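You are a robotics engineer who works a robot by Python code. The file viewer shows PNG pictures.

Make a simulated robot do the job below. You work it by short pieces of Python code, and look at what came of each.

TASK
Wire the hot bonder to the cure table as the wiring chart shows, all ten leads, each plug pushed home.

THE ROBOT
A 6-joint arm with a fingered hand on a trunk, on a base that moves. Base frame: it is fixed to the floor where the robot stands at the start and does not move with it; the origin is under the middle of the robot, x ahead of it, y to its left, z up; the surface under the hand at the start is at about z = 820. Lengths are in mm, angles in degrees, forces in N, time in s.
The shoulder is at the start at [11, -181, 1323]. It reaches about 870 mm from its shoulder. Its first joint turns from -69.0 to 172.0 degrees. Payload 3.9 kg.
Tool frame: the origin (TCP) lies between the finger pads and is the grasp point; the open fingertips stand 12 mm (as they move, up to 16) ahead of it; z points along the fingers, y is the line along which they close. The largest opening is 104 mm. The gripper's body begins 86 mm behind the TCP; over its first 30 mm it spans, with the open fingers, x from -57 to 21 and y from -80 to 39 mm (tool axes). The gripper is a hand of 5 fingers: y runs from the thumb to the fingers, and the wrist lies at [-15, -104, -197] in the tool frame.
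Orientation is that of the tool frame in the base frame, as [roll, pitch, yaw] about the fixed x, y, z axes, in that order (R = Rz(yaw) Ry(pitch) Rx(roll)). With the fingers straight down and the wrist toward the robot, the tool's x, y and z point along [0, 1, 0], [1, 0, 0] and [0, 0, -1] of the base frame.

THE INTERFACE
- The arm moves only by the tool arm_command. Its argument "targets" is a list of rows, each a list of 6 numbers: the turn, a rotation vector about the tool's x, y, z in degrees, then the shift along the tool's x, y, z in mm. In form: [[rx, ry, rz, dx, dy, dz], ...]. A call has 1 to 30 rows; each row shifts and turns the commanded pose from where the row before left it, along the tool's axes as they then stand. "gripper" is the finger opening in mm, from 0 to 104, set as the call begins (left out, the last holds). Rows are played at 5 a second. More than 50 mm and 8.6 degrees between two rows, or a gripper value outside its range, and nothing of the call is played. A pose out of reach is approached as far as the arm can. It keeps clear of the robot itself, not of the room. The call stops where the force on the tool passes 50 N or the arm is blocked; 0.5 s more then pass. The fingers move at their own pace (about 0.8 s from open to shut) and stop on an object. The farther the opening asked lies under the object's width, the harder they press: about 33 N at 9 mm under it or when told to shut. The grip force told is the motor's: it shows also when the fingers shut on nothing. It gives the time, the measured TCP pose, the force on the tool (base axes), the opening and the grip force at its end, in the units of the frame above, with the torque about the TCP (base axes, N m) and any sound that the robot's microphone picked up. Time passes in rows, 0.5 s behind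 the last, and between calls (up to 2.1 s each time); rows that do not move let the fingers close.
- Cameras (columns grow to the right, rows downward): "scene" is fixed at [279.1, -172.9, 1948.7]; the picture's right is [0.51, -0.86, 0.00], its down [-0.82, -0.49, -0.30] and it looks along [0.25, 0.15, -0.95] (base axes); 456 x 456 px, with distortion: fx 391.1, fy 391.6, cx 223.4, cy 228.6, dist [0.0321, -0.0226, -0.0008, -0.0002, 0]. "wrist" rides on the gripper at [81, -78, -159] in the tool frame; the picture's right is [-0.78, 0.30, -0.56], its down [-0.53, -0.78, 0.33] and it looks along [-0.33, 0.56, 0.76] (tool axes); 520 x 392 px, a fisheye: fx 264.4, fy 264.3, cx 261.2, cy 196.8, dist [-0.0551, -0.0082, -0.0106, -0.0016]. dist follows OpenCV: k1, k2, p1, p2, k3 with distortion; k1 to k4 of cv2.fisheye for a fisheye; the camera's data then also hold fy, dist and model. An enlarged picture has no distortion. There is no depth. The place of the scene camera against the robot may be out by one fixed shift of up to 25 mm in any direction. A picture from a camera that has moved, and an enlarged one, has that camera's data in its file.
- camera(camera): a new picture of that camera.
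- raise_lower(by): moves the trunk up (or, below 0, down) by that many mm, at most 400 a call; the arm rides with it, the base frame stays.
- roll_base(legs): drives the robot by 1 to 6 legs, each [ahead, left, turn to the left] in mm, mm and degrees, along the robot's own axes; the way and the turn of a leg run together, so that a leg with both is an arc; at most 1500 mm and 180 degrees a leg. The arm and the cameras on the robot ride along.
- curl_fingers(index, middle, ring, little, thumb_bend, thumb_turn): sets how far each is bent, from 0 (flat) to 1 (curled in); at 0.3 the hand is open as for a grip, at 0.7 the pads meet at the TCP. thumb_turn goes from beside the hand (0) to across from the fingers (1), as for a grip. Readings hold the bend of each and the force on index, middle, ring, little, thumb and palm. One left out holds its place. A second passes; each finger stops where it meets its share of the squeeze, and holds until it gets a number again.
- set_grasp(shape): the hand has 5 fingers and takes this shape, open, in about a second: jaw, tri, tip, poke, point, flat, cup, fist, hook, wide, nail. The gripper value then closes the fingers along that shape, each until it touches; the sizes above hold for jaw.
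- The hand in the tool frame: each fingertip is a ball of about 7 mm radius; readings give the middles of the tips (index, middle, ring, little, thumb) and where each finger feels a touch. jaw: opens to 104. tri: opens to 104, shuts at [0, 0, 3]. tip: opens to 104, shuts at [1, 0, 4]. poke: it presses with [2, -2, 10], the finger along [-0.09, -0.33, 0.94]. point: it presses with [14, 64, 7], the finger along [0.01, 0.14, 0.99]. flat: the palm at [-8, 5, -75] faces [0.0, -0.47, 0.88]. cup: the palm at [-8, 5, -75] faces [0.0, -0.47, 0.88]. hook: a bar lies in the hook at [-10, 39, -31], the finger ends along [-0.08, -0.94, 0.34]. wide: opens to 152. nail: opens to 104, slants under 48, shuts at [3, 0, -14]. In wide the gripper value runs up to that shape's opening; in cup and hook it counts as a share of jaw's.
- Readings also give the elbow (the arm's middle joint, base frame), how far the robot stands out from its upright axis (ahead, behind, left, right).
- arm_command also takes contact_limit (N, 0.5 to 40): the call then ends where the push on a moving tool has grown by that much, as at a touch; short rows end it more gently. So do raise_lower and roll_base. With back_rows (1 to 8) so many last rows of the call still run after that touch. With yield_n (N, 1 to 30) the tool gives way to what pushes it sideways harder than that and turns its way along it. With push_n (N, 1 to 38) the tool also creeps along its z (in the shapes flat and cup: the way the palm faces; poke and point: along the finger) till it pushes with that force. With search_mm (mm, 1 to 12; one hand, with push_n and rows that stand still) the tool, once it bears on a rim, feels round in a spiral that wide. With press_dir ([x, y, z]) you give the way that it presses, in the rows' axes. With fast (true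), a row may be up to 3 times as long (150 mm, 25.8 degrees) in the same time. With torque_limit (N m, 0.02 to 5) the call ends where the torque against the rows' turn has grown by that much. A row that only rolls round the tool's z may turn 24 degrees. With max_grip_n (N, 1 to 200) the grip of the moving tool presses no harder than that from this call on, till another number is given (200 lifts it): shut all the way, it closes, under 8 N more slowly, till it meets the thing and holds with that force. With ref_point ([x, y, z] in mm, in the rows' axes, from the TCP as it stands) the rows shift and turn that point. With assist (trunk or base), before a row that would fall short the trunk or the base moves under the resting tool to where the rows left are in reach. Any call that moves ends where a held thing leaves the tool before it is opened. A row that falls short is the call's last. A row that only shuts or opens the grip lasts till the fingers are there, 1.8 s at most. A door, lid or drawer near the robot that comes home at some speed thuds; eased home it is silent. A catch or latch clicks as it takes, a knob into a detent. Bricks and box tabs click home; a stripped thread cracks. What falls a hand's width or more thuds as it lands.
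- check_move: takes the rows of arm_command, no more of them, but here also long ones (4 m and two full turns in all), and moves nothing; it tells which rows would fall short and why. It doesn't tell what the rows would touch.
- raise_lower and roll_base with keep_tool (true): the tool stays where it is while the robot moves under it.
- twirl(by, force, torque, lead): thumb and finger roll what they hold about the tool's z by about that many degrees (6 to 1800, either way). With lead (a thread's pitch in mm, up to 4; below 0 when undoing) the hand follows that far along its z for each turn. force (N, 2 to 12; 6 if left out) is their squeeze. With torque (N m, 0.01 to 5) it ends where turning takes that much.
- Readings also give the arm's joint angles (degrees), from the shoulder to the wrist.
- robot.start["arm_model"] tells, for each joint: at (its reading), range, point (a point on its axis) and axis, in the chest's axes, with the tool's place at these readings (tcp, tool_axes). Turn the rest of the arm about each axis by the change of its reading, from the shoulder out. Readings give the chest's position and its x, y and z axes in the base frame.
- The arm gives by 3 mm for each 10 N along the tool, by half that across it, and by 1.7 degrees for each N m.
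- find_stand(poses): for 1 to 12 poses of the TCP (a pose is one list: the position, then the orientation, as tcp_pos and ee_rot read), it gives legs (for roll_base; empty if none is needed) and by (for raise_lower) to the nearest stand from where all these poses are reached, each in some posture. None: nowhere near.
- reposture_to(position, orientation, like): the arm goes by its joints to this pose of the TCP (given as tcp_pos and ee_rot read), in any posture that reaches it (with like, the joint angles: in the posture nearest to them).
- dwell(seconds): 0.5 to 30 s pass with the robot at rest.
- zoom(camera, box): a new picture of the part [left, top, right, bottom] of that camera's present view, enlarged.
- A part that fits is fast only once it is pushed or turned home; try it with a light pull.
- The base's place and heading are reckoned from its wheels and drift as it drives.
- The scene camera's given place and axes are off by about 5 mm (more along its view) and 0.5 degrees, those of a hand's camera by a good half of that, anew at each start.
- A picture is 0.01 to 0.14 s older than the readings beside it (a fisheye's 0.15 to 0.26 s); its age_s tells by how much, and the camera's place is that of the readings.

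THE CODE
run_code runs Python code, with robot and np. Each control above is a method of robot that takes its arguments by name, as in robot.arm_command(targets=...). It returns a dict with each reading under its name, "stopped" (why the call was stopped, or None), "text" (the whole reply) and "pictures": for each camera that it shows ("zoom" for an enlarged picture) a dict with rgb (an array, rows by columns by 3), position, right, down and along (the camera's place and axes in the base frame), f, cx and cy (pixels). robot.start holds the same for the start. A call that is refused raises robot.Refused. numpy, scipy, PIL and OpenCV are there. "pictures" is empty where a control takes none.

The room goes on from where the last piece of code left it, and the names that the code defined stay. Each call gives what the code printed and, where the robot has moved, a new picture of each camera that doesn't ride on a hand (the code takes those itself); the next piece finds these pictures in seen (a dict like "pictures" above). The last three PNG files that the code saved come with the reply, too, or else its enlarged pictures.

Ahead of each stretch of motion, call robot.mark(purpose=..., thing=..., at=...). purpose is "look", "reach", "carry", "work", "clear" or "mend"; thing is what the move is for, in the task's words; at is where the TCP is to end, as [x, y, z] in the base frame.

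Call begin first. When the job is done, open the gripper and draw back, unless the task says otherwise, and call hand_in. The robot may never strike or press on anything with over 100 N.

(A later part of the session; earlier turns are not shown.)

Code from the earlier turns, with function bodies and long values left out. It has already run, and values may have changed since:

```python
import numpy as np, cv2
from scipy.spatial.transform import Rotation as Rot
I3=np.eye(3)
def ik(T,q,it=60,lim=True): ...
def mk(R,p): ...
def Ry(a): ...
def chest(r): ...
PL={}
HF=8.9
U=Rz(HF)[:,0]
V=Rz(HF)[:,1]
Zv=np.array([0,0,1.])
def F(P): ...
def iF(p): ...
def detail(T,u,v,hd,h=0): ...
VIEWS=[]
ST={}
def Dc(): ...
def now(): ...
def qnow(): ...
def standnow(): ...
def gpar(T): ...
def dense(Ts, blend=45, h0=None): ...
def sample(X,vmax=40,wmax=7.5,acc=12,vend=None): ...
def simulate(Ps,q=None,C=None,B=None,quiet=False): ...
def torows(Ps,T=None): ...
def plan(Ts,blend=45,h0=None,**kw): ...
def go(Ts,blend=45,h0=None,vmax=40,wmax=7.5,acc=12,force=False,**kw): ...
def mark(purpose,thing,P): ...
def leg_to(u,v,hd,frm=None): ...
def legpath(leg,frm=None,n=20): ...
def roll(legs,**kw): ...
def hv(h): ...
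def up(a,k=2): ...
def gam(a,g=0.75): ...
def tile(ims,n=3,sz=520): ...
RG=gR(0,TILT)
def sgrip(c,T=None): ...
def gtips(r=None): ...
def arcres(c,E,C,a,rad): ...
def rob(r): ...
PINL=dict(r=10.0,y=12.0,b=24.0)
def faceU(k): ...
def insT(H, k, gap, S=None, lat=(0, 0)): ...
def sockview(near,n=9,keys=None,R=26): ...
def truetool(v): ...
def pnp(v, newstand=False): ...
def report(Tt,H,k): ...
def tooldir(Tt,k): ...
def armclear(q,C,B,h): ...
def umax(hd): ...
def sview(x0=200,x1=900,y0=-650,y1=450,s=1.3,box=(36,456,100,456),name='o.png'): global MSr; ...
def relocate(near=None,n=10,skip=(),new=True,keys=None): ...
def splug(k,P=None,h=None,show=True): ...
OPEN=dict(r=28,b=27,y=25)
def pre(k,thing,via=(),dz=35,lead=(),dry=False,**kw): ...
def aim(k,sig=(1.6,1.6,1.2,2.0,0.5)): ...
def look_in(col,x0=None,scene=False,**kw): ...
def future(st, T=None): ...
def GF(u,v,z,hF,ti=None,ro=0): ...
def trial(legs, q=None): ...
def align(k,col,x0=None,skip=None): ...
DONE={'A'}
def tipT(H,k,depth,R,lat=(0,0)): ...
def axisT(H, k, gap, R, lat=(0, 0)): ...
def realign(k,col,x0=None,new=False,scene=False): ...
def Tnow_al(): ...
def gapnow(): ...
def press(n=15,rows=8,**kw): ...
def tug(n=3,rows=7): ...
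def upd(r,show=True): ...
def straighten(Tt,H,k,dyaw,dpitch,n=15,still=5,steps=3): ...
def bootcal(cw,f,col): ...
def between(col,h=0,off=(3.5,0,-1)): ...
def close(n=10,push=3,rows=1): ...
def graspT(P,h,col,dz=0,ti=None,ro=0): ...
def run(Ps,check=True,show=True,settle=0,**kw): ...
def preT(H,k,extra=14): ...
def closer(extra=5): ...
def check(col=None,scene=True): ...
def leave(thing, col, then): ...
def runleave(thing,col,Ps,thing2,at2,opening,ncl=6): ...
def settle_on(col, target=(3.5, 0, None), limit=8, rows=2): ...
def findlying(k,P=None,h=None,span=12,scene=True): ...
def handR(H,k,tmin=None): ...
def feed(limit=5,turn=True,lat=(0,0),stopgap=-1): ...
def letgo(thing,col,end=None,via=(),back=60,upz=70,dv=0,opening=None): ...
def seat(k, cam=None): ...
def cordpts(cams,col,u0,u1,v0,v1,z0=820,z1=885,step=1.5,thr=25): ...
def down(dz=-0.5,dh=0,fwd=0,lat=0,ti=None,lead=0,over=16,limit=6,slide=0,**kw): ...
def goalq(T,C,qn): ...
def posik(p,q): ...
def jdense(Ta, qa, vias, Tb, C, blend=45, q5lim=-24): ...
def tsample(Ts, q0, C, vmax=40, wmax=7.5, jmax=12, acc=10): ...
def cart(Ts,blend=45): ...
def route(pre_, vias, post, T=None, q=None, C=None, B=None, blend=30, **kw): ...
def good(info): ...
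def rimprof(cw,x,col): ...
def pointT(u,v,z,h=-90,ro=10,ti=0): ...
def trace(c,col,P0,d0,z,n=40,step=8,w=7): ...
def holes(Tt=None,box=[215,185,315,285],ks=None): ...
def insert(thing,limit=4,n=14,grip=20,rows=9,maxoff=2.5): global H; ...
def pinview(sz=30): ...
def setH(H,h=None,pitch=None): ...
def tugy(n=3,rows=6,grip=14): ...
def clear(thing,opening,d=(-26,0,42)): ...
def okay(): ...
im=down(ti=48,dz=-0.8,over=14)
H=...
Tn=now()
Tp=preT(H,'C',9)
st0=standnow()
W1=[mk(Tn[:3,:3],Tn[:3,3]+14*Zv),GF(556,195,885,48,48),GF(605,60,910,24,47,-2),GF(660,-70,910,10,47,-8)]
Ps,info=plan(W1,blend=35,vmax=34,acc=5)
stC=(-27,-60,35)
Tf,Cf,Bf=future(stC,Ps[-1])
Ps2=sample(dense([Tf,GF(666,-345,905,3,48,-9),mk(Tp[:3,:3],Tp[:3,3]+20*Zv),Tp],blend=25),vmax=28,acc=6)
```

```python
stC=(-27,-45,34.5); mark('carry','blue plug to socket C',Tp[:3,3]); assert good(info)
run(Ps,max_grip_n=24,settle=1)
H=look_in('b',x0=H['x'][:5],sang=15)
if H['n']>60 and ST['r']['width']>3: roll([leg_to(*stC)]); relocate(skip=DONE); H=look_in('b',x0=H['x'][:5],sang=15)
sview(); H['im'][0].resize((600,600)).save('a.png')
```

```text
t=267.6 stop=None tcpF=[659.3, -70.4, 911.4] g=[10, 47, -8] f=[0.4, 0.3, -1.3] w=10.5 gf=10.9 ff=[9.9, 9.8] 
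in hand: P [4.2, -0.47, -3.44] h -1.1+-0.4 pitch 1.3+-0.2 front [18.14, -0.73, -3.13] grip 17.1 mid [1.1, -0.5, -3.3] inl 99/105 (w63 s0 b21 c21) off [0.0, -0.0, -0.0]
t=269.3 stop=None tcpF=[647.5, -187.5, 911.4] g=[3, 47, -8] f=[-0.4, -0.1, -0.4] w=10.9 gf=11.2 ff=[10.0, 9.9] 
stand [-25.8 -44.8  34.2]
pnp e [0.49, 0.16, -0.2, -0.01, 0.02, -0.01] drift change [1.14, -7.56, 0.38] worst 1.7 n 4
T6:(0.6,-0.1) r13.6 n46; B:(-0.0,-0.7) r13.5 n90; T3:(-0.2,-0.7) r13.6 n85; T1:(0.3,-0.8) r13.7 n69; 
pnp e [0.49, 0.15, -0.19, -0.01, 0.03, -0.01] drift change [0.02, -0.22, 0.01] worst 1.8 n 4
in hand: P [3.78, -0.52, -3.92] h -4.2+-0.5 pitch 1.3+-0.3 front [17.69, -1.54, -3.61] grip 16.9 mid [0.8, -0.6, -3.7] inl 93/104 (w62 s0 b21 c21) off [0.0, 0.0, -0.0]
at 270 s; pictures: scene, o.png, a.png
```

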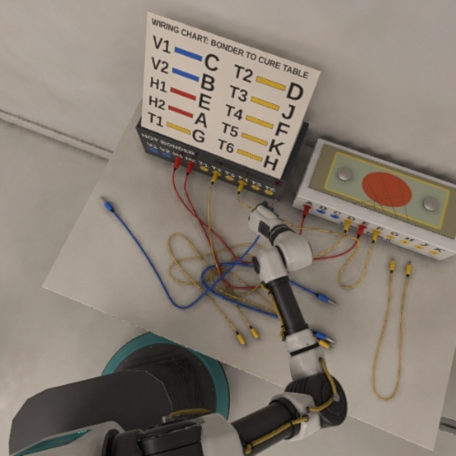

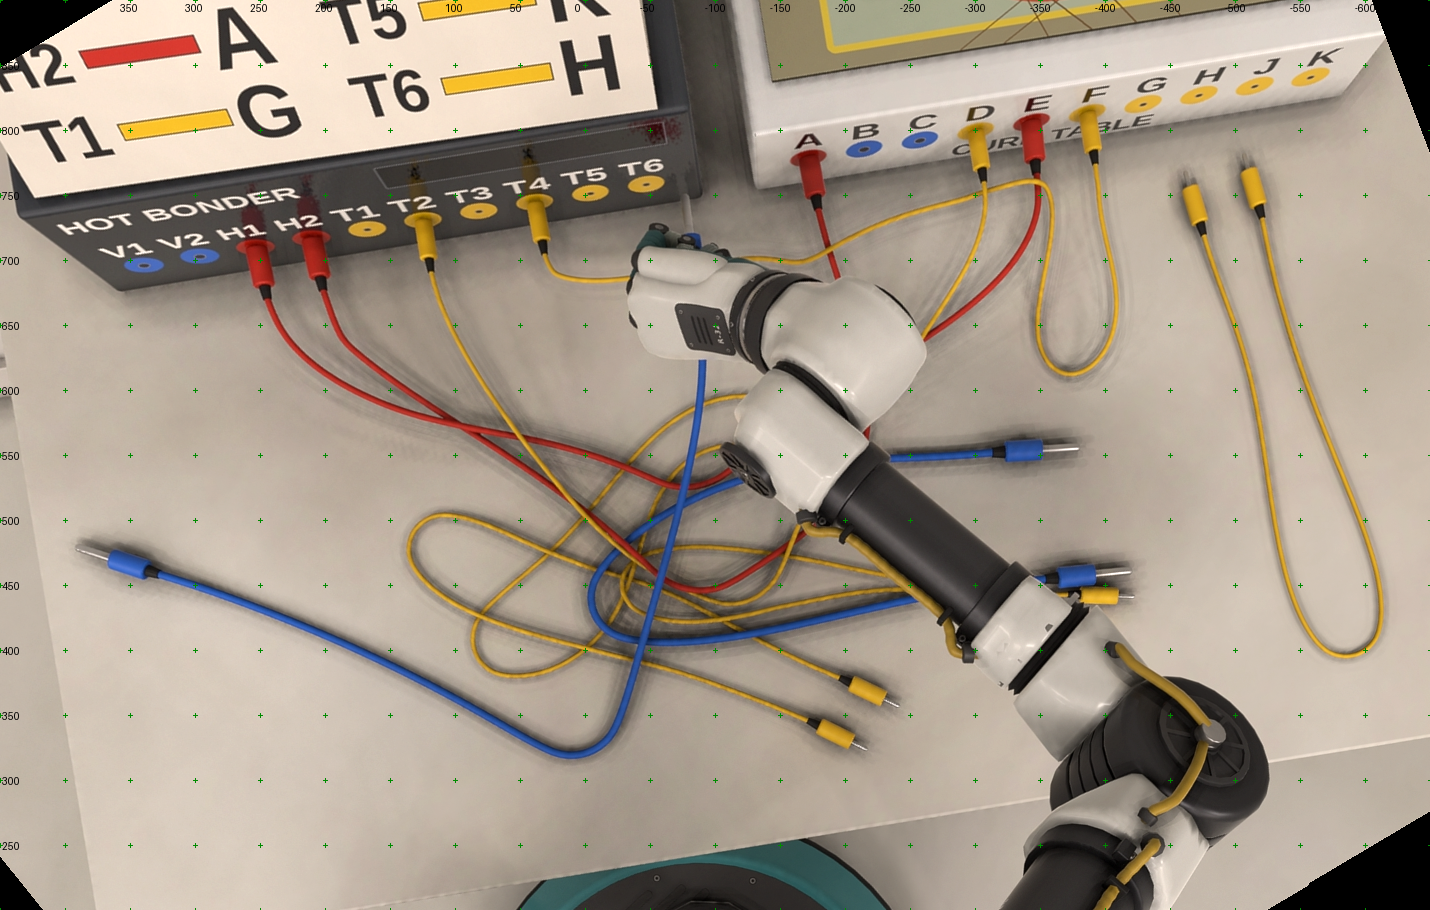

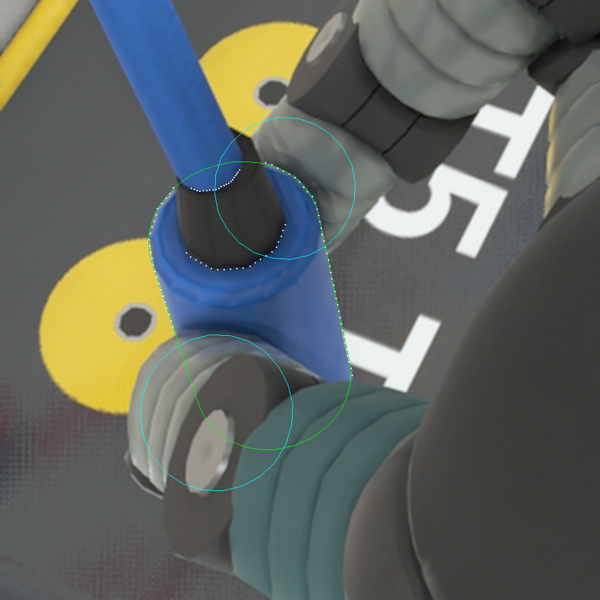

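```python
Tp=preT(H,'C',10); print(F(Tp[:3,3]),gpar(Tp)-[HF,0,0])
go([GF(664,-345,905,4,47,-9),mk(Tp[:3,:3],Tp[:3,3]+20*Zv),Tp],blend=25,vmax=26,acc=6,settle=2)
H=realign('C','b',x0=H['x'][:5],new=True); print(list(VIEWS[-1]['ob']))
tile([H['im'][0],holes(ks=['A','B','C','D']),pinview(40)],3,620).save('a.png'); sview()
```

```text
[ 669.7 -371.2  868.9] [ 5.5 45.2 -8. ]
sim n=12 err 0.0 dq 15 col 173 tb 137 bx 83 |q5| 22 jm [46, 73, 46, 40, 73, 36] end [-5, 64, 60, 118, -42, -136]
t=272.7 stop=None tcpF=[669.8, -370.5, 868.7] g=[5, 45, -8] f=[-0.1, 0.2, 0.7] w=9.5 gf=11.0 ff=[9.6, 9.8] [('mean force', [-0.1, 0.5, -0.4])]
pnp e [-0.19, -0.06, 0.09, 0.01, 0.03, 0.04] drift change [-0.33, 4.05, -0.35] worst 1.4 n 5
in hand: P [4.33, -1.29, -3.59] h -6.4+-0.4 pitch 6.0+-0.3 front [18.12, -2.83, -2.13] grip 16.4 mid [1.9, -1.2, -3.4] inl 98/102 (w60 s0 b21 c21) off [-0.0, 0.0, 0.0]
C shoulder [-40.67, -0.82, 0.51] tip [-11.3, -1.41, 3.2] yaw -1.1 pitch 5.2
['B', 'T6', 'T5', 'T3', 'T1']
at 275 s; pictures: scene, a.png, o.png
```

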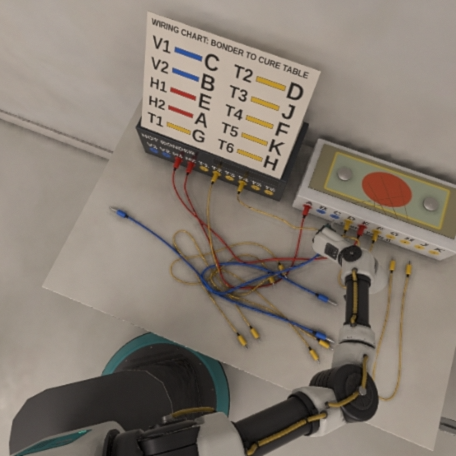

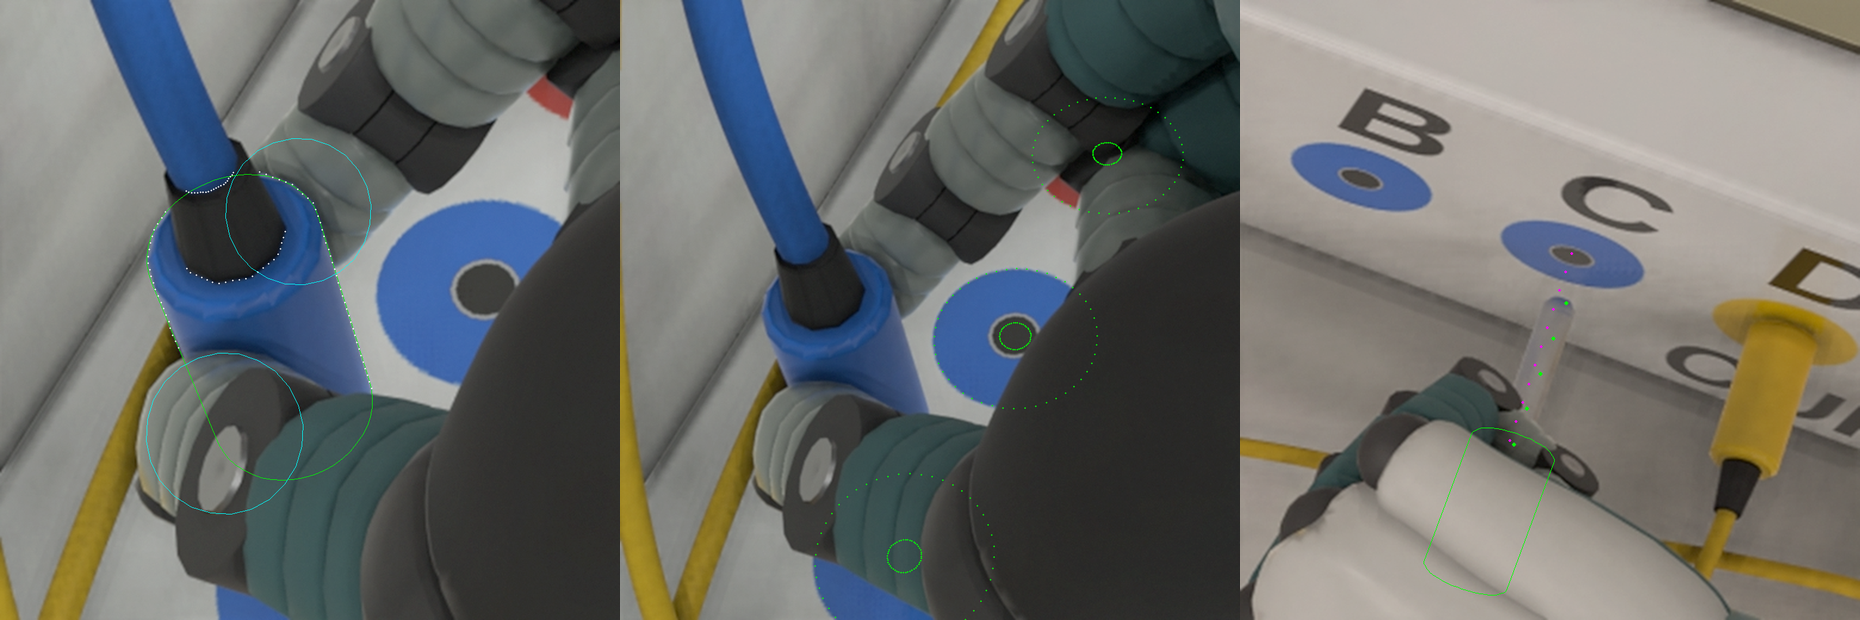

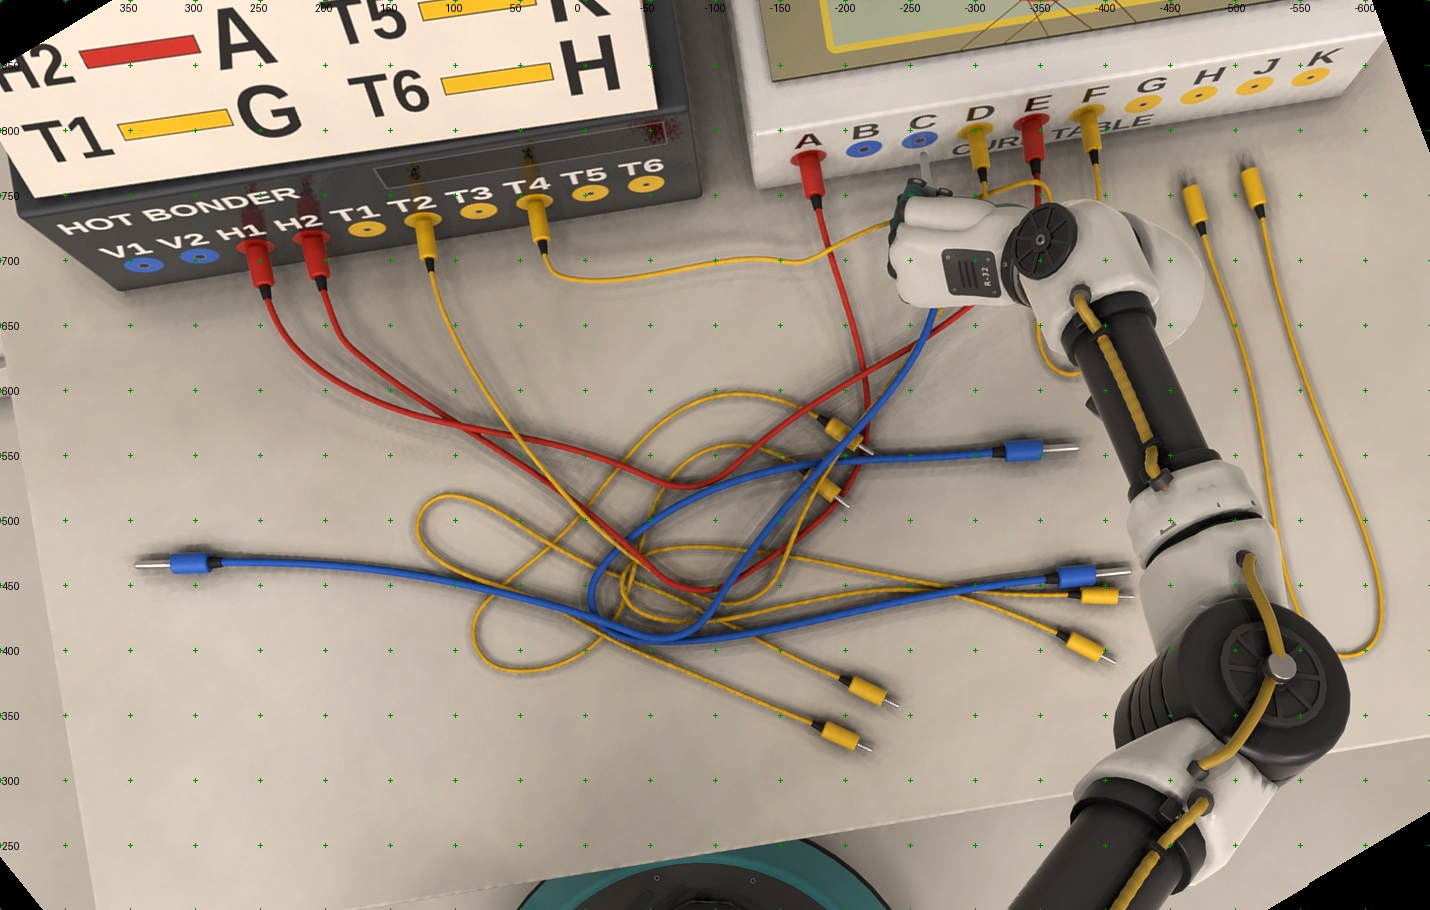

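```python
k,H,Tt,r0=ST['al']; mark('work','blue plug into socket C',axisT(H,k,0,handR(H,k))[:3,3]); closer(4)
H=realign('C','b',x0=H['x'][:5]); print(list(VIEWS[-1]['ob']))
tile([H['im'][0],pinview(34)],2,750).save('a.png')
```

```text
t=276.4 stop=None tcpF=[676.1, -370.9, 868.3] g=[8, 40, -8] f=[0.8, 0.3, -0.1] w=9.5 gf=10.5 ff=[9.8, 9.6] [('mean force', [-0.5, 0.1, -0.3])]
pnp e [0.16, -0.84, -0.54, 0.1, 0.06, 0.01] drift change [-0.11, 0.02, 0.0] worst 0.7 n 5
in hand: P [4.45, -1.34, -3.53] h -7.3+-0.4 pitch 7.8+-0.3 front [18.16, -3.1, -1.65] grip 16.5 mid [1.9, -1.2, -3.4] inl 97/101 (w59 s0 b21 c21) off [0.0, -0.0, 0.0]
C shoulder [-31.67, -0.93, -0.18] tip [-2.19, -0.5, 0.75] yaw 0.8 pitch 1.8
['B', 'T6', 'T5', 'T3', 'T1']
at 276 s; pictures: scene, a.png
```

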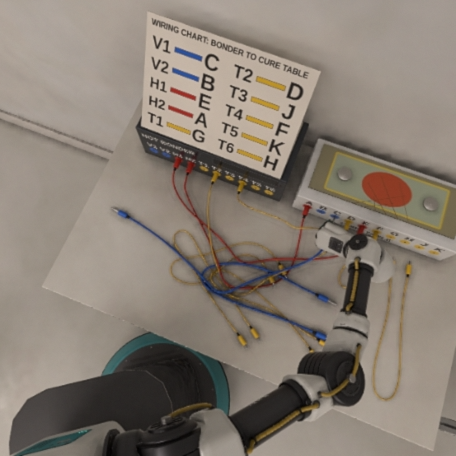

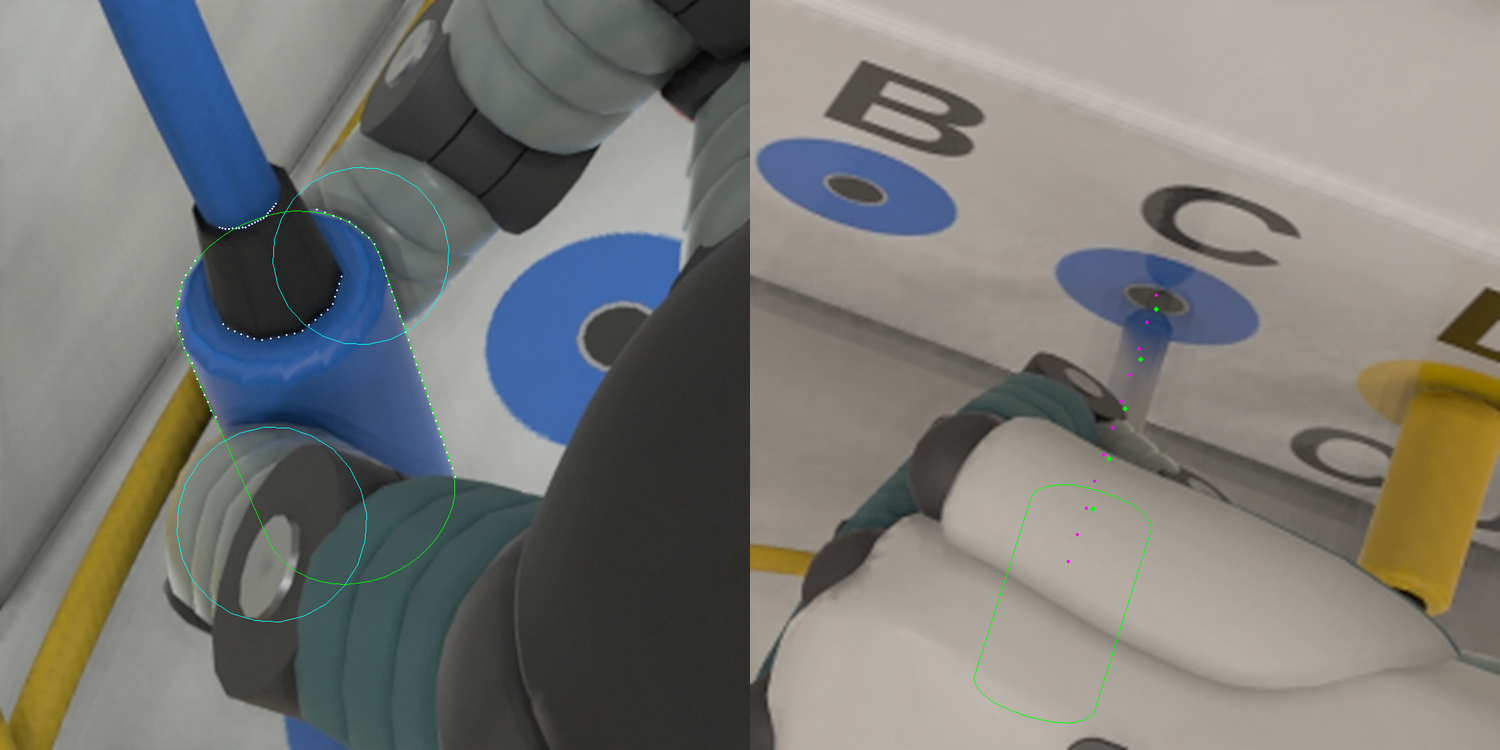

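```python
g=feed(limit=6,turn=False); pinview(34).save('a.png')
```

```text
t=278.9 stop=stopped in row 10: the force on the tool changed by as much as was asked; t tcpF=[697.3, -370.1, 867.9] g=[8, 40, -8] f=[-1.0, -0.7, -0.7] w=8.3 gf=24.4 ff=[23.1, 24.1] 
gap by the hand 10.5  pinch off axis -0.6 -1.1
at 279 s; pictures: scene, a.png
```

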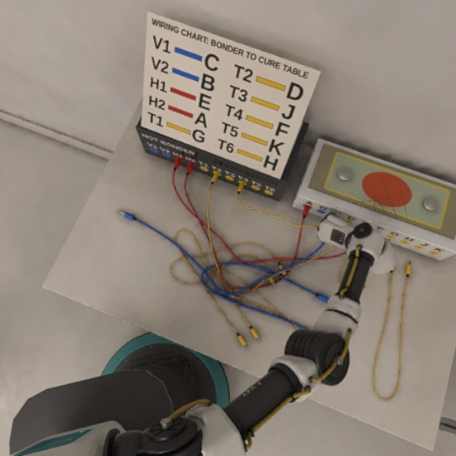

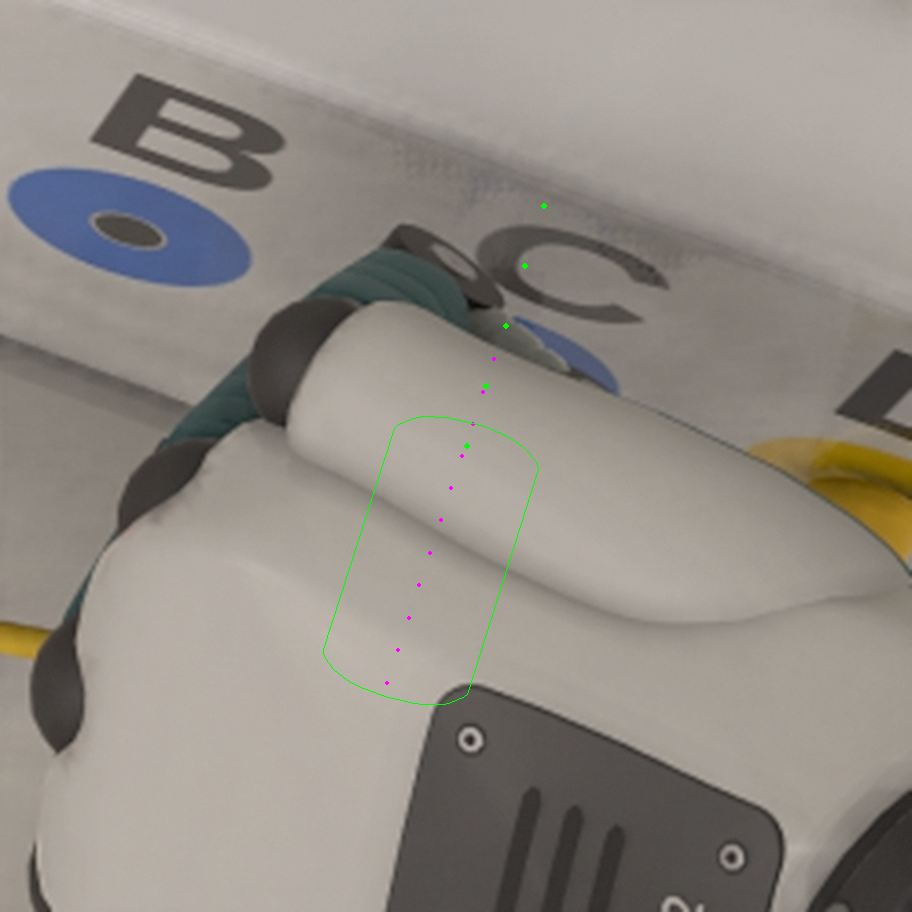

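```python
r=press(17,12,max_grip_n=30); print(r['finger forces'],r.get('touch'))
```

```text
t=280.5 stop=None tcpF=[707.9, -369.9, 868.9] g=[8, 40, -8] f=[-9.8, -0.1, 0.2] w=7.5 gf=30.5 ff=[29.3, 29.5] [('mean force', [-8.8, 0.3, 0.1]), ('out of reach, approached as far as the arm can', 'row 7 (row 7: the arm is stretched; short by 0.0 mm and 0.0 degrees)')]
gap by the hand -0.2  pinch off axis -0.3 -0.1
[29.3, 0.1, 0.0, 0.0, 29.5, 0.0] [[1.3, 7.3, 3.8], None, None, None, [2.4, -7.3, 2.5]]
at 281 s; pictures: scene
```

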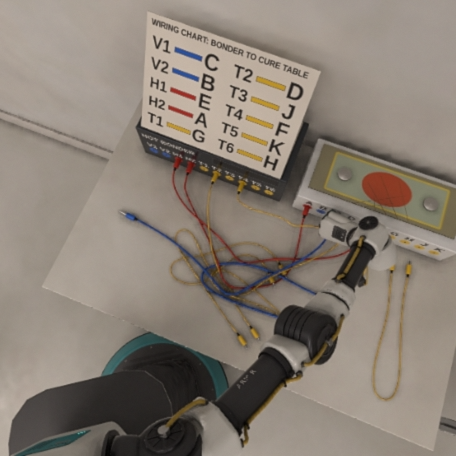

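```python
print(qnow(),standnow(),ST['r']['text'][-700:])
Tn=now(); piv=(Tn@mk(RG.T,np.zeros(3))@np.r_[H['front']-H['a']*H['grip'],1])[:3]; u=faceU('C'); C_=Dc()@chest(ST['r'])
yax=Tn[:3,1]
for dt in (0,3,6):
    for dr in (0,-4,-8,4):
        Rw=Rot.from_rotvec(u*np.radians(dr)).as_matrix()@Rot.from_rotvec(-yax*np.radians(dt)).as_matrix()
        T_=mk(I3,piv+4*u)@mk(Rw,np.zeros(3))@mk(I3,-piv)@Tn; q,e=ik(np.linalg.inv(C_)@T_,qnow()); print(dt,dr,(gpar(T_)-[HF,0,0]).round(1),q.round(),round(e,2))
```

```text
[  32.7   53.9   26.2   91.4  -64.8 -143.7] [-25.5 -48.5  34.3] fingertips: [[1.2, 10.6, 4.4], [-8.1, -2.3, -58.2], [-25.0, -4.2, -66.2], [-36.9, -5.3, -70.4], [2.7, -11.1, 2.1]]
touch: [[1.3, 7.3, 3.8], -, -, -, [2.4, -7.3, 2.5]]
joint angles: [32.7, 53.9, 0.0, 26.2, 91.4, -64.8, -143.7]
elbow: [391.5, -288.6, 1175.7]
out of reach, approached as far as the arm can: row 7 (row 7: the arm is stretched; short by 0.0 mm and 0.0 degrees)
joints allow a turn about the tool's z of: [60.0, 0.0]
trunk travel left (down, up): [-425.0, 32.0]
robot x, y, heading: [-13.3, -54.8, 42.2]
stands out: [446.0, 318.0, 284.0, 755.0]
chest position: [-33.9, -78.6, 1323.0]
chest axes: [[0.7369, 0.676, -0.0024], [-0.676, 0.7369, 0.0034], [0.0041, -0.0009, 1.0]]
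stops so far: 1
0 0 [ 8.2 39.8 -7.7] [  35.   53.   23.   90.  -64. -145.] 18.7
0 -4 [  8.3  39.3 -11.7] [  36.   52.   24.   85.  -63. -144.] 0.71
0 -8 [  8.4  38.7 -15.6] [  25.   53.   39.   84.  -59. -134.] 0.01
0 4 [ 8.1 40.4 -3.7] [  32.   53.   26.   97.  -69. -145.] 42.88
3 0 [ 8.2 42.8 -7.7] [  32.   53.   25.   95.  -64. -148.] 12.65
3 -4 [  8.3  42.3 -11.7] [  27.   54.   33.   92.  -60. -143.] 0.01
3 -8 [  8.4  41.7 -15.6] [  21.   54.   42.   88.  -56. -135.] 0.03
3 4 [ 8.1 43.4 -3.7] [  30.   54.   26.  100.  -67. -148.] 33.2
6 0 [ 8.2 45.8 -7.7] [  35.   53.   20.   97.  -64. -155.] 7.98
6 -4 [  8.3  45.3 -11.7] [  23.   55.   36.   97.  -57. -145.] 0.0
6 -8 [  8.4  44.7 -15.6] [  18.   55.   45.   93.  -53. -138.] 0.0
6 4 [ 8.1 46.4 -3.7] [  27.   54.   28.  105.  -65. -151.] 21.54
at 281 s; pictures: none, as the robot has not moved
```

```python
Ps=[]
for s in (1/3,2/3,1):
    Rw=Rot.from_rotvec(u*np.radians(-8*s)).as_matrix()@Rot.from_rotvec(-yax*np.radians(4*s)).as_matrix(); Ps.append(mk(I3,piv)@mk(Rw,np.zeros(3))@mk(I3,-piv)@Tn)
r=upd(robot.arm_command(targets=torows(Ps,Tn)+[[0]*6]*7,push_n=17,press_dir=tooldir(Ps[-1],'C'))); gapnow(); print(r.get('touch'))
```

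```text
t=282.7 stop=None tcpF=[710.4, -369.6, 868.9] g=[8, 42, -16] f=[-17.9, -2.3, 2.2] w=7.5 gf=30.2 ff=[29.1, 32.3] [('mean force', [-14.5, -1.9, 0.7]), ('heard', 'snap')]
gap by the hand -2.9  pinch off axis -0.6 0.2
[[1.8, 7.5, 4.0], None, None, None, [2.6, -7.2, 2.5]]
at 283 s; pictures: scene
```

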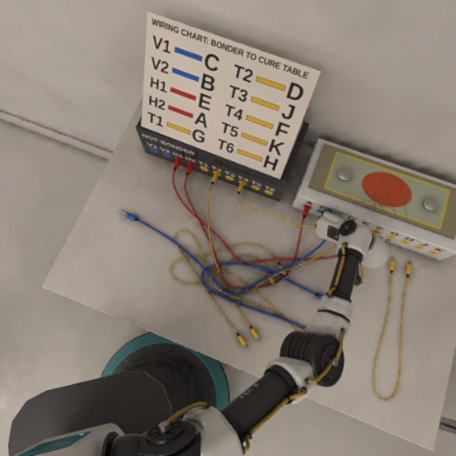

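```python
tug(3,6); sview()
im=splug('b1b',iF([500,200,828]),84+HF); P,h=PL['b1b']
tests=dict(b1b=graspT(P,h,'b',0,48),b1bh=graspT(P,h,'b',40,47),V1=GF(708,213,869,-3,42),V1p=GF(665,213,869,-3,46),b2a=GF(494,-415,829,-96,48))
for st in [(-27,0,42),(-27,30,42),(-27,10,48),(-27,65,42)]:
    print(st)
    for n,T_ in tests.items(): print('  ',n,detail(T_,*st))
```

```text
t=284.2 stop=None tcpF=[709.3, -368.1, 868.6] g=[8, 43, -16] f=[5.1, -4.7, -1.3] w=6.8 gf=30.2 ff=[26.2, 28.9] [('mean force', [1.5, -3.5, -1.4])]
gap by the hand -1.8  pinch off axis 1.0 -0.1
b1b F [510.  195.5 828.2] hF 85.9 inl 107 108 moved 79.4
(-27, 0, 42)
   b1b m 8 q [37, 18, 45, 71, -96, -164] col 89 tb 79 bx 70
   b1bh m 15 q [33, 20, 59, 74, -100, -153] col 86 tb 121 bx 78
   V1 m 15 q [38, 8, 49, 19, -34, -72] col 58 tb 131 bx 35
   V1p m 8 q [27, 5, 64, 10, -35, -66] col 15 tb 122 bx 84
   b2a m 11 q [-42, 50, 90, -13, -71, 67] col 183 tb 36 bx 210
(-27, 30, 42)
   b1b m 10 q [32, 21, 51, 74, -98, -162] col 92 tb 79 bx 70
   b1bh m 14 q [29, 23, 64, 78, -101, -152] col 96 tb 121 bx 78
   V1 m 15 q [33, 11, 56, 22, -37, -72] col 54 tb 131 bx 35
   V1p m 11 q [23, 8, 70, 13, -37, -67] col 22 tb 122 bx 84
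   b2a m 12 q [-47, 54, 88, -11, -66, 72] col 193 tb 39 bx 210
(-27, 10, 48)
   b1b m 13 q [26, 26, 57, 81, -94, -159] col 108 tb 79 bx 70
   b1bh m 19 q [24, 29, 68, 84, -96, -149] col 117 tb 121 bx 78
   V1 m 15 q [29, 16, 60, 21, -37, -65] col 65 tb 131 bx 35
   V1p m 20 q [20, 12, 72, 11, -36, -58] col 40 tb 120 bx 84
   b2a m 9 q [-57, 57, 91, -7, -69, 82] col 206 tb 46 bx 210
(-27, 65, 42)
   b1b m 10 q [28, 25, 56, 79, -99, -162] col 103 tb 79 bx 70
   b1bh m 14 q [25, 27, 68, 82, -101, -152] col 112 tb 121 bx 78
   V1 m 15 q [29, 15, 62, 26, -39, -72] col 59 tb 131 bx 35
   V1p m 18 q [19, 12, 75, 17, -38, -67] col 36 tb 122 bx 84
   b2a m 14 q [-51, 57, 84, -10, -61, 77] col 202 tb 42 bx 210
at 284 s; pictures: scene, o.png
```

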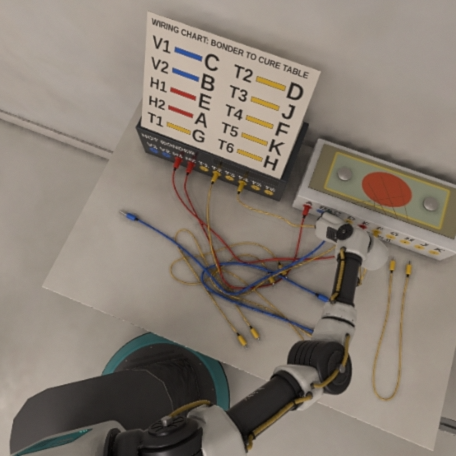

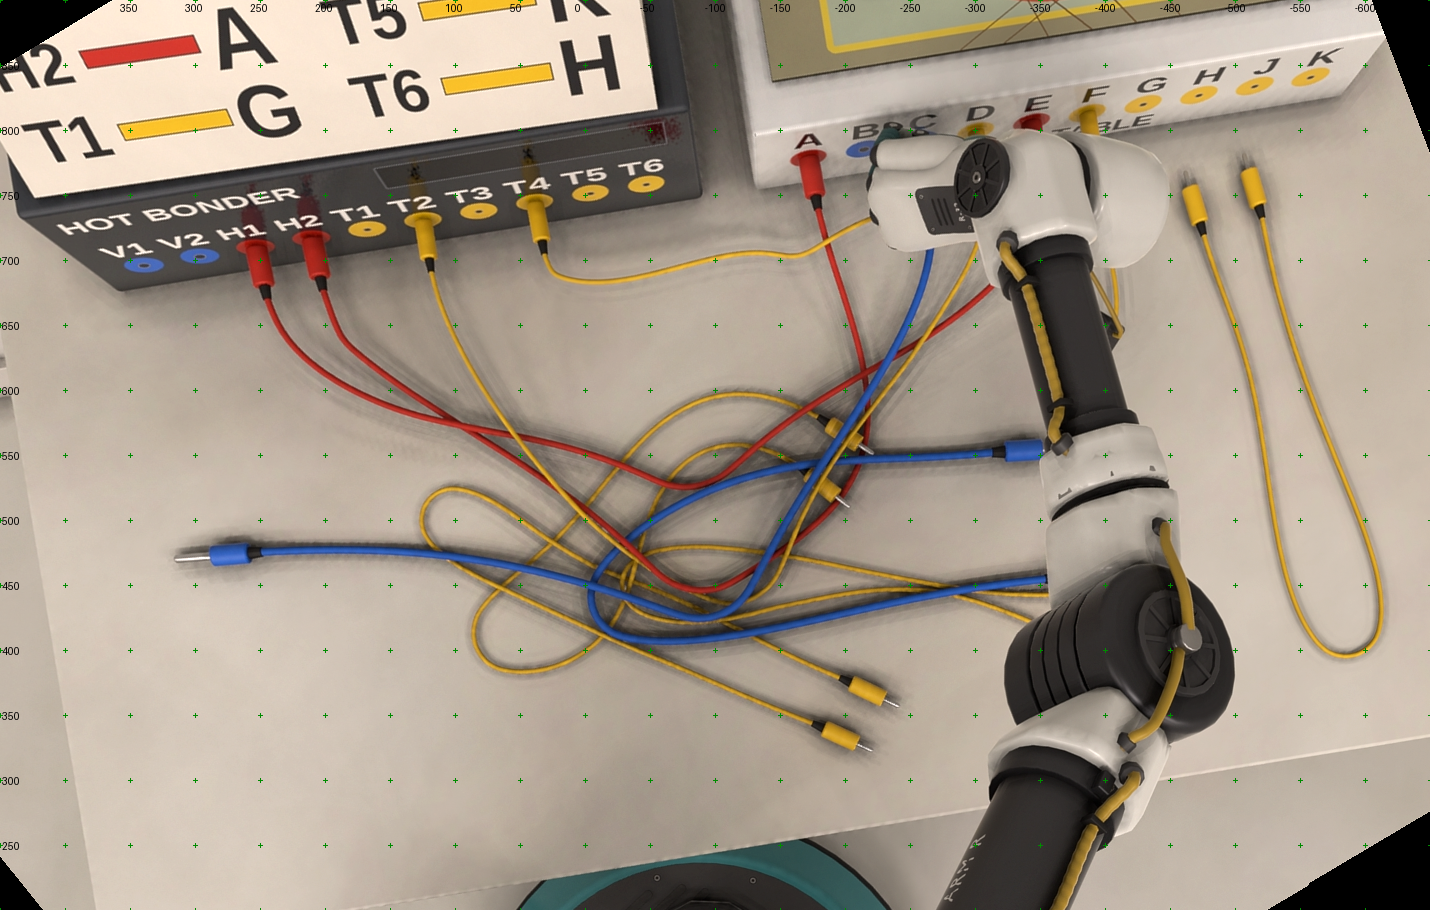

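```python
DONE.add('C'); stB=(-27,25,46)
T=now(); Te=GF(570,-70,925,45,47,-2)
Ps=[T,T]+sample(dense([T,mk(T[:3,:3],T[:3,3]-10*U+22*Zv),GF(665,-345,915,8,44,-12),GF(620,-200,925,22,46,-8),Te],blend=30),vmax=42,acc=8); info=simulate(Ps)
Tf,Cf,Bf=future(stB,Te); print(F(Tf[:3,3]),gpar(Tf)-[HF,0,0],legpath(leg_to(*stB))[:,0].max())
Th=graspT(P-4*hv(h),h,'b',38,47)
Ps2=sample(dense([Tf,mk(Th[:3,:3],Th[:3,3]+30*Zv-10*V),Th])); i2=simulate(Ps2+[graspT(P,h,'b',0,49)],info['q'],Cf,Bf)
if good(info) and good(i2):
    mark('clear','blue plug in socket C',Te[:3,3]); run(Ps,gripper=26)
    mark('reach','other plug of the first blue lead',graspT(P,h,'b')[:3,3]); roll([leg_to(*stB)])
    relocate(skip=DONE); print(standnow()); [seat(k_) for k_ in ('C','D')]
    c=robot.camera(camera='wrist')['pictures']['wrist']; up(gam(c['rgb']),2).save('a.png')
```

```text
sim n=16 err 0.0 dq 12 col 167 tb 151 bx 45 |q5| 30 jm [47, 71, 48, 48, 51, 40] end [4, 48, 94, 95, -64, -123]
[560.6 125.1 925. ] [56.7 47.  -2. ] -24.372530379365323
sim n=9 err 0.0 dq 12 col 107 tb 76 bx 70 |q5| 64 jm [70, 49, 50, 69, 18, 12] end [27, 26, 56, 81, -95, -160]
t=289.8 stop=None tcpF=[564.9, -69.6, 927.0] g=[45, 47, -2] f=[-0.8, 0.6, 0.6] w=27.6 gf=0.1 ff=[0.0, 0.0] 
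t=291.6 stop=None tcpF=[556.3, 121.8, 926.1] g=[57, 47, -2] f=[0.3, -0.5, -0.5] w=27.6 gf=0.1 ff=[0.0, 0.0] 
stand [-27.   24.7  46.3]
pnp e [0.09, 0.02, -0.02, -0.0, 0.01, -0.0] drift change [0.68, 2.21, 0.44] worst 0.1 n 2
V2:(-0.0,-0.2) r13.6 n82; V1:(-0.0,-0.2) r13.6 n90; 
pnp e [0.06, 0.01, -0.02, -0.0, 0.01, -0.0] drift change [0.18, -0.16, 0.02] worst 0.1 n 2
[-25.9  26.6  46.7]
C gap 0.5 side 0.1 70 70 | D gap 0.4 side -0.1 71 84 |
at 292 s; pictures: scene, a.png
```

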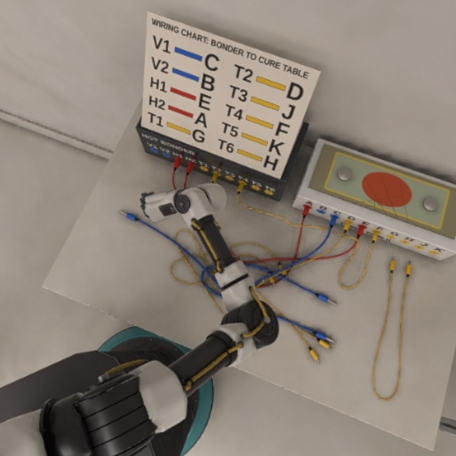

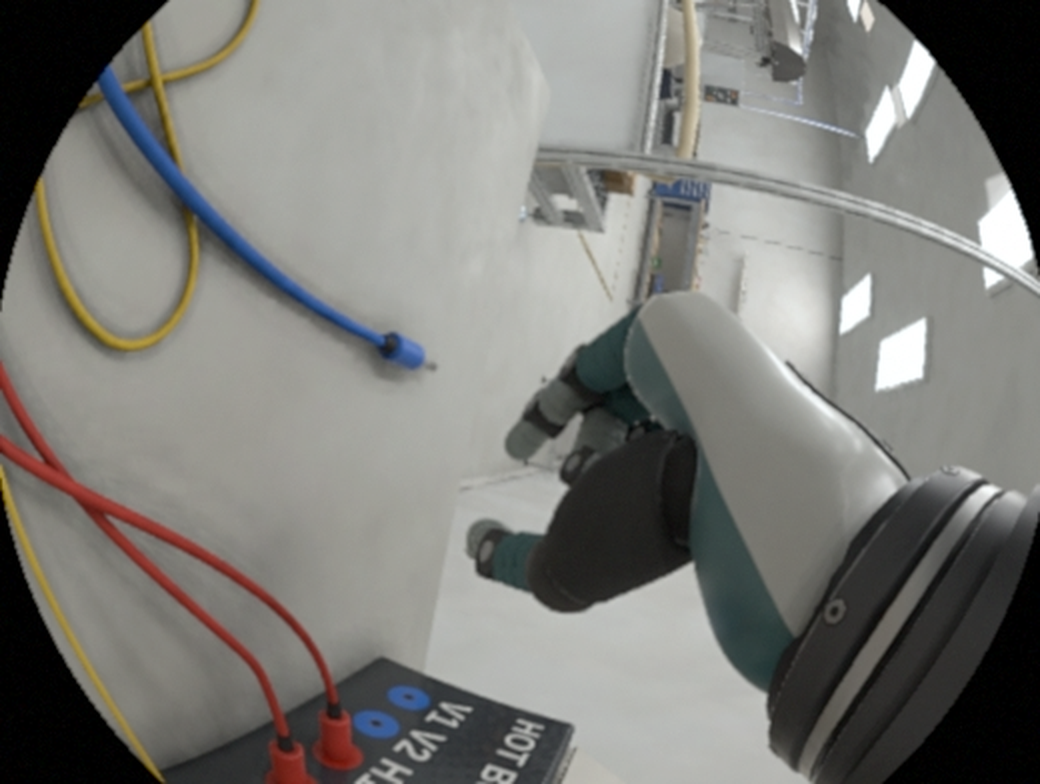

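```python
im0=splug('b1b'); P,h=PL['b1b']; Th=graspT(P-4*hv(h),h,'b',36,48)
go([mk(Th[:3,:3],Th[:3,3]+30*Zv-10*V),Th],settle=2,gripper=28,blend=30)
im=aim('b1b',sig=(3,3,1.2,2,0.5))
im2=down(ti=49,dz=-0.8,over=14)
if okay():
    close(16,0,2); H=look_in('b'); tile([im,im2,H['im'][0]],3,600).save('a.png')
else: tile([im,im2],2,700).save('a.png')
```

```text
b1b F [510.  195.5 828.2] hF 86.1 inl 107 108 moved 0.1
sim n=8 err 0.0 dq 8 col 117 tb 115 bx 76 |q5| 63 jm [68, 52, 48, 68, 18, 20] end [24, 29, 67, 85, -97, -152]
t=293.7 stop=None tcpF=[506.8, 184.0, 866.7] g=[86, 48, 0] f=[-0.7, 0.2, -1.4] w=28.5 gf=0.0 ff=[0.1, 0.0] [('mean force', [0.2, -0.1, -0.6])]
aim b1b dP [0.1, 3.4, 0.8] dh 0.2 pitch -0.2 inl 104 104
t=295.8 stop=None tcpF=[512.6, 192.9, 831.4] g=[86, 49, 0] f=[-0.0, 1.2, 2.2] w=27.9 gf=0.1 ff=[1.4, 0.9] 
plug from between the tips [3.2, 3.3, 0.1] h 0.3 inl 105 105 tips [[-3.1, 18.0, -0.5], [-3.3, -24.6, 0.4]] [[3.4, 23.4, 12.2], None, None, None, [3.0, -25.4, 11.5]]
ok False
okay False [3.2 3.3 0.1]
at 296 s; pictures: scene, a.png
```

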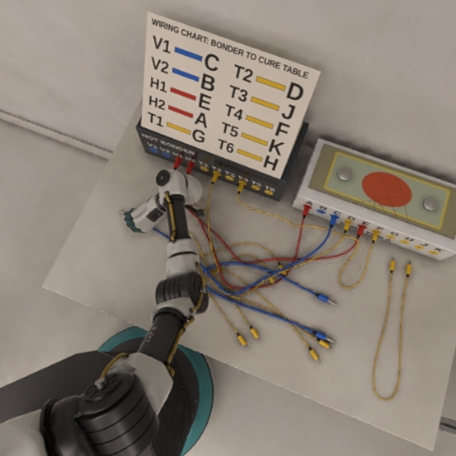

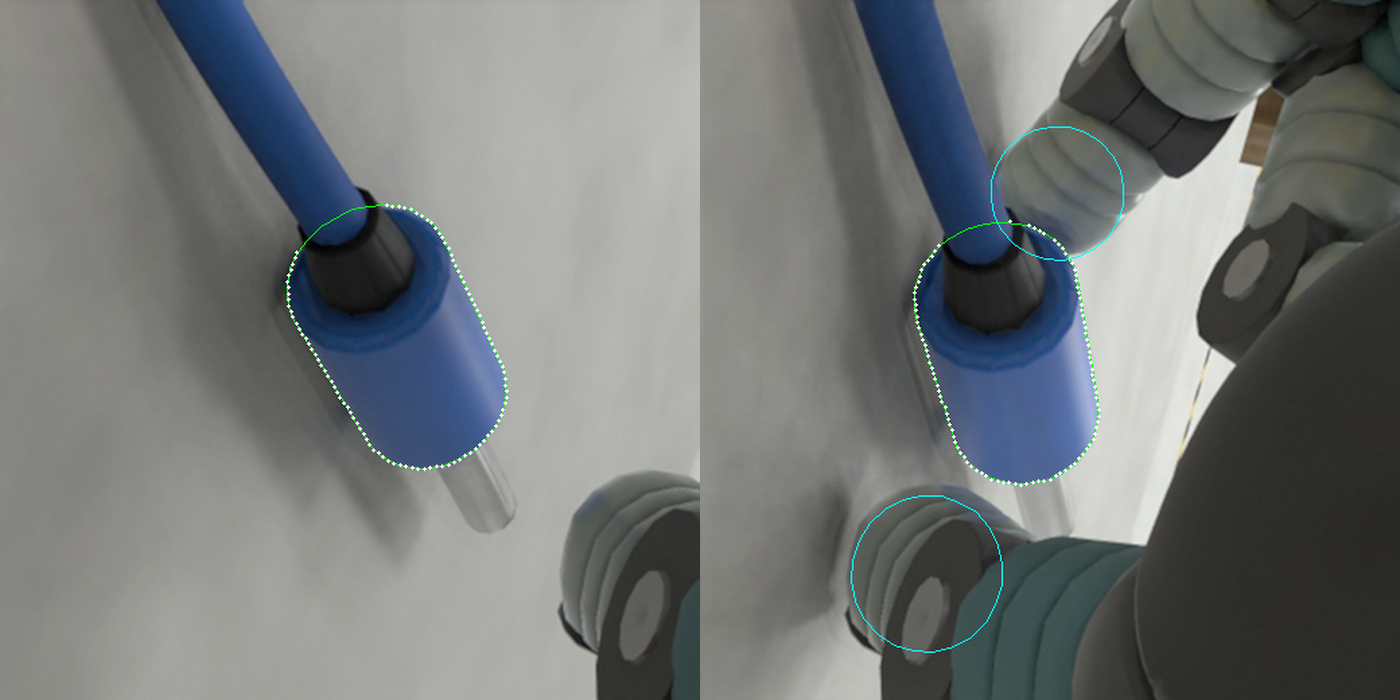

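```python
upd(robot.arm_command(targets=[[0,0,0,0,2.6,0],[0]*6],gripper=0,max_grip_n=16))
H=look_in('b'); H['im'][0].resize((700,700)).save('a.png')
ST['roll']=0; Tn=now(); Tp=preT(H,'V1',11); print(F(Tp[:3,3]),gpar(Tp)-[HF,0,0])
W1=[mk(Tn[:3,:3],Tn[:3,3]+14*Zv),GF(545,195,875,66,48),GF(620,205,888,22,47),mk(Tp[:3,:3],Tp[:3,3]+6*Zv-10*U),Tp]
Ps,info=plan(W1,blend=30,vmax=30,wmax=6.5,acc=5); print(np.array([np.r_[F(P_[:3,3]),gpar(P_)-[HF,0,0]] for P_ in Ps]).round()[::2])
```

```text
t=296.8 stop=None tcpF=[507.9, 194.2, 829.9] g=[86, 49, 0] f=[-2.1, 1.0, 5.0] w=6.0 gf=16.2 ff=[8.9, 3.2] 
in hand: P [5.75, 0.14, -2.66] h -3.4+-0.4 pitch -1.1+-0.3 front [19.67, -0.67, -2.94] grip 17.4 mid [2.3, 0.4, -2.6] inl 88/104 (w62 s0 b21 c21) off [0.0, -0.0, 0.0]
[663.8 211.5 867.8] [ 4.6 48.1  0. ]
sim n=20 err 0.0 dq 8 col 50 tb 80 bx 72 |q5| 37 jm [77, 39, 56, 78, 20, 13] end [18, 16, 75, 26, -37, -74]
[[508. 194. 835.  86.  49.   0.]
 [515. 194. 850.  82.  49.   0.]
 [532. 195. 864.  73.  48.   0.]
 [554. 196. 877.  61.  48.   0.]
 [575. 199. 880.  48.  48.   0.]
 [596. 202. 884.  36.  47.   0.]
 [617. 205. 887.  24.  47.   0.]
 [636. 208. 881.  14.  48.   0.]
 [649. 211. 876.   7.  48.   0.]
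 [661. 211. 870.   5.  48.   0.]]
at 297 s; pictures: scene, a.png
```

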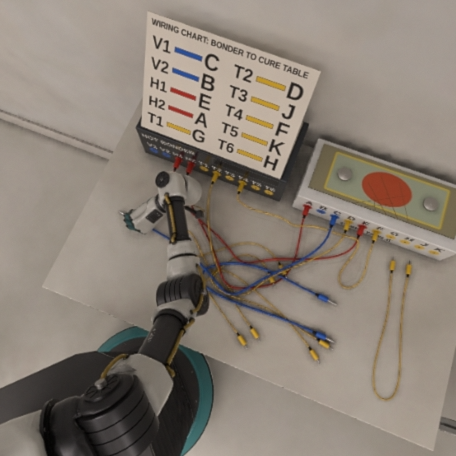

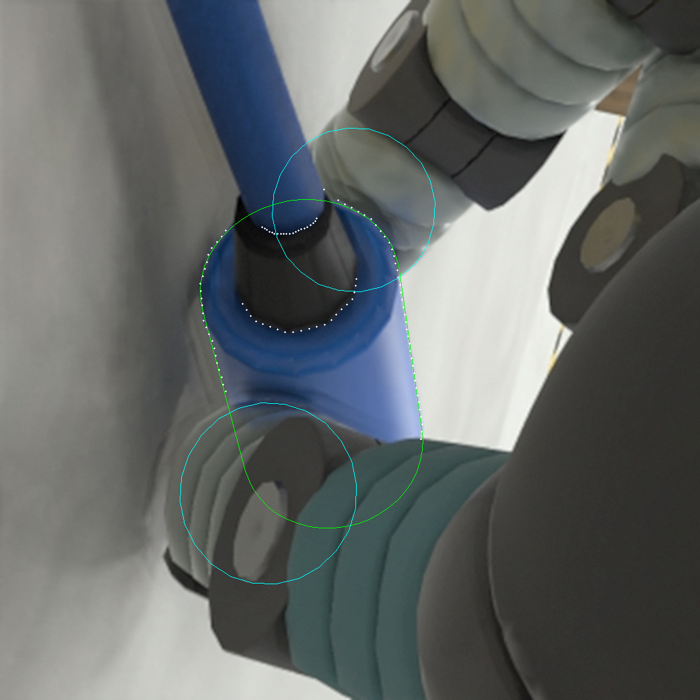

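```python
mark('carry','blue plug to socket V1',Tp[:3,3]); assert good(info); run(Ps,settle=2,max_grip_n=26)
H=realign('V1','b',x0=H['x'][:5],new=True); print(list(VIEWS[-1]['ob']))
tile([H['im'][0],holes(ks=['V1','V2','H1'],box=[210,185,340,315]),pinview(40)],3,620).save('a.png'); sview()
```

```text
t=301.4 stop=None tcpF=[664.5, 211.4, 868.3] g=[5, 48, 0] f=[-0.2, -0.6, 0.0] w=5.8 gf=11.6 ff=[12.0, 12.7] [('mean force', [0.3, -0.2, -0.1])]
pnp e [0.0, 0.0, -0.0, -0.0, 0.0, -0.0] drift change [0.87, -0.65, -0.12] worst 0.0 n 1
in hand: P [4.95, -0.17, -3.44] h 2.6+-0.4 pitch 8.8+-0.3 front [18.72, 0.45, -1.31] grip 16.4 mid [2.4, -0.1, -3.2] inl 93/102 (w60 s0 b21 c21) off [0.0, 0.0, -0.0]
V1 shoulder [-39.3, -3.23, 1.95] tip [-10.49, 0.41, 7.16] yaw 7.2 pitch 10.2
['V2']
at 303 s; pictures: scene, a.png, o.png
```

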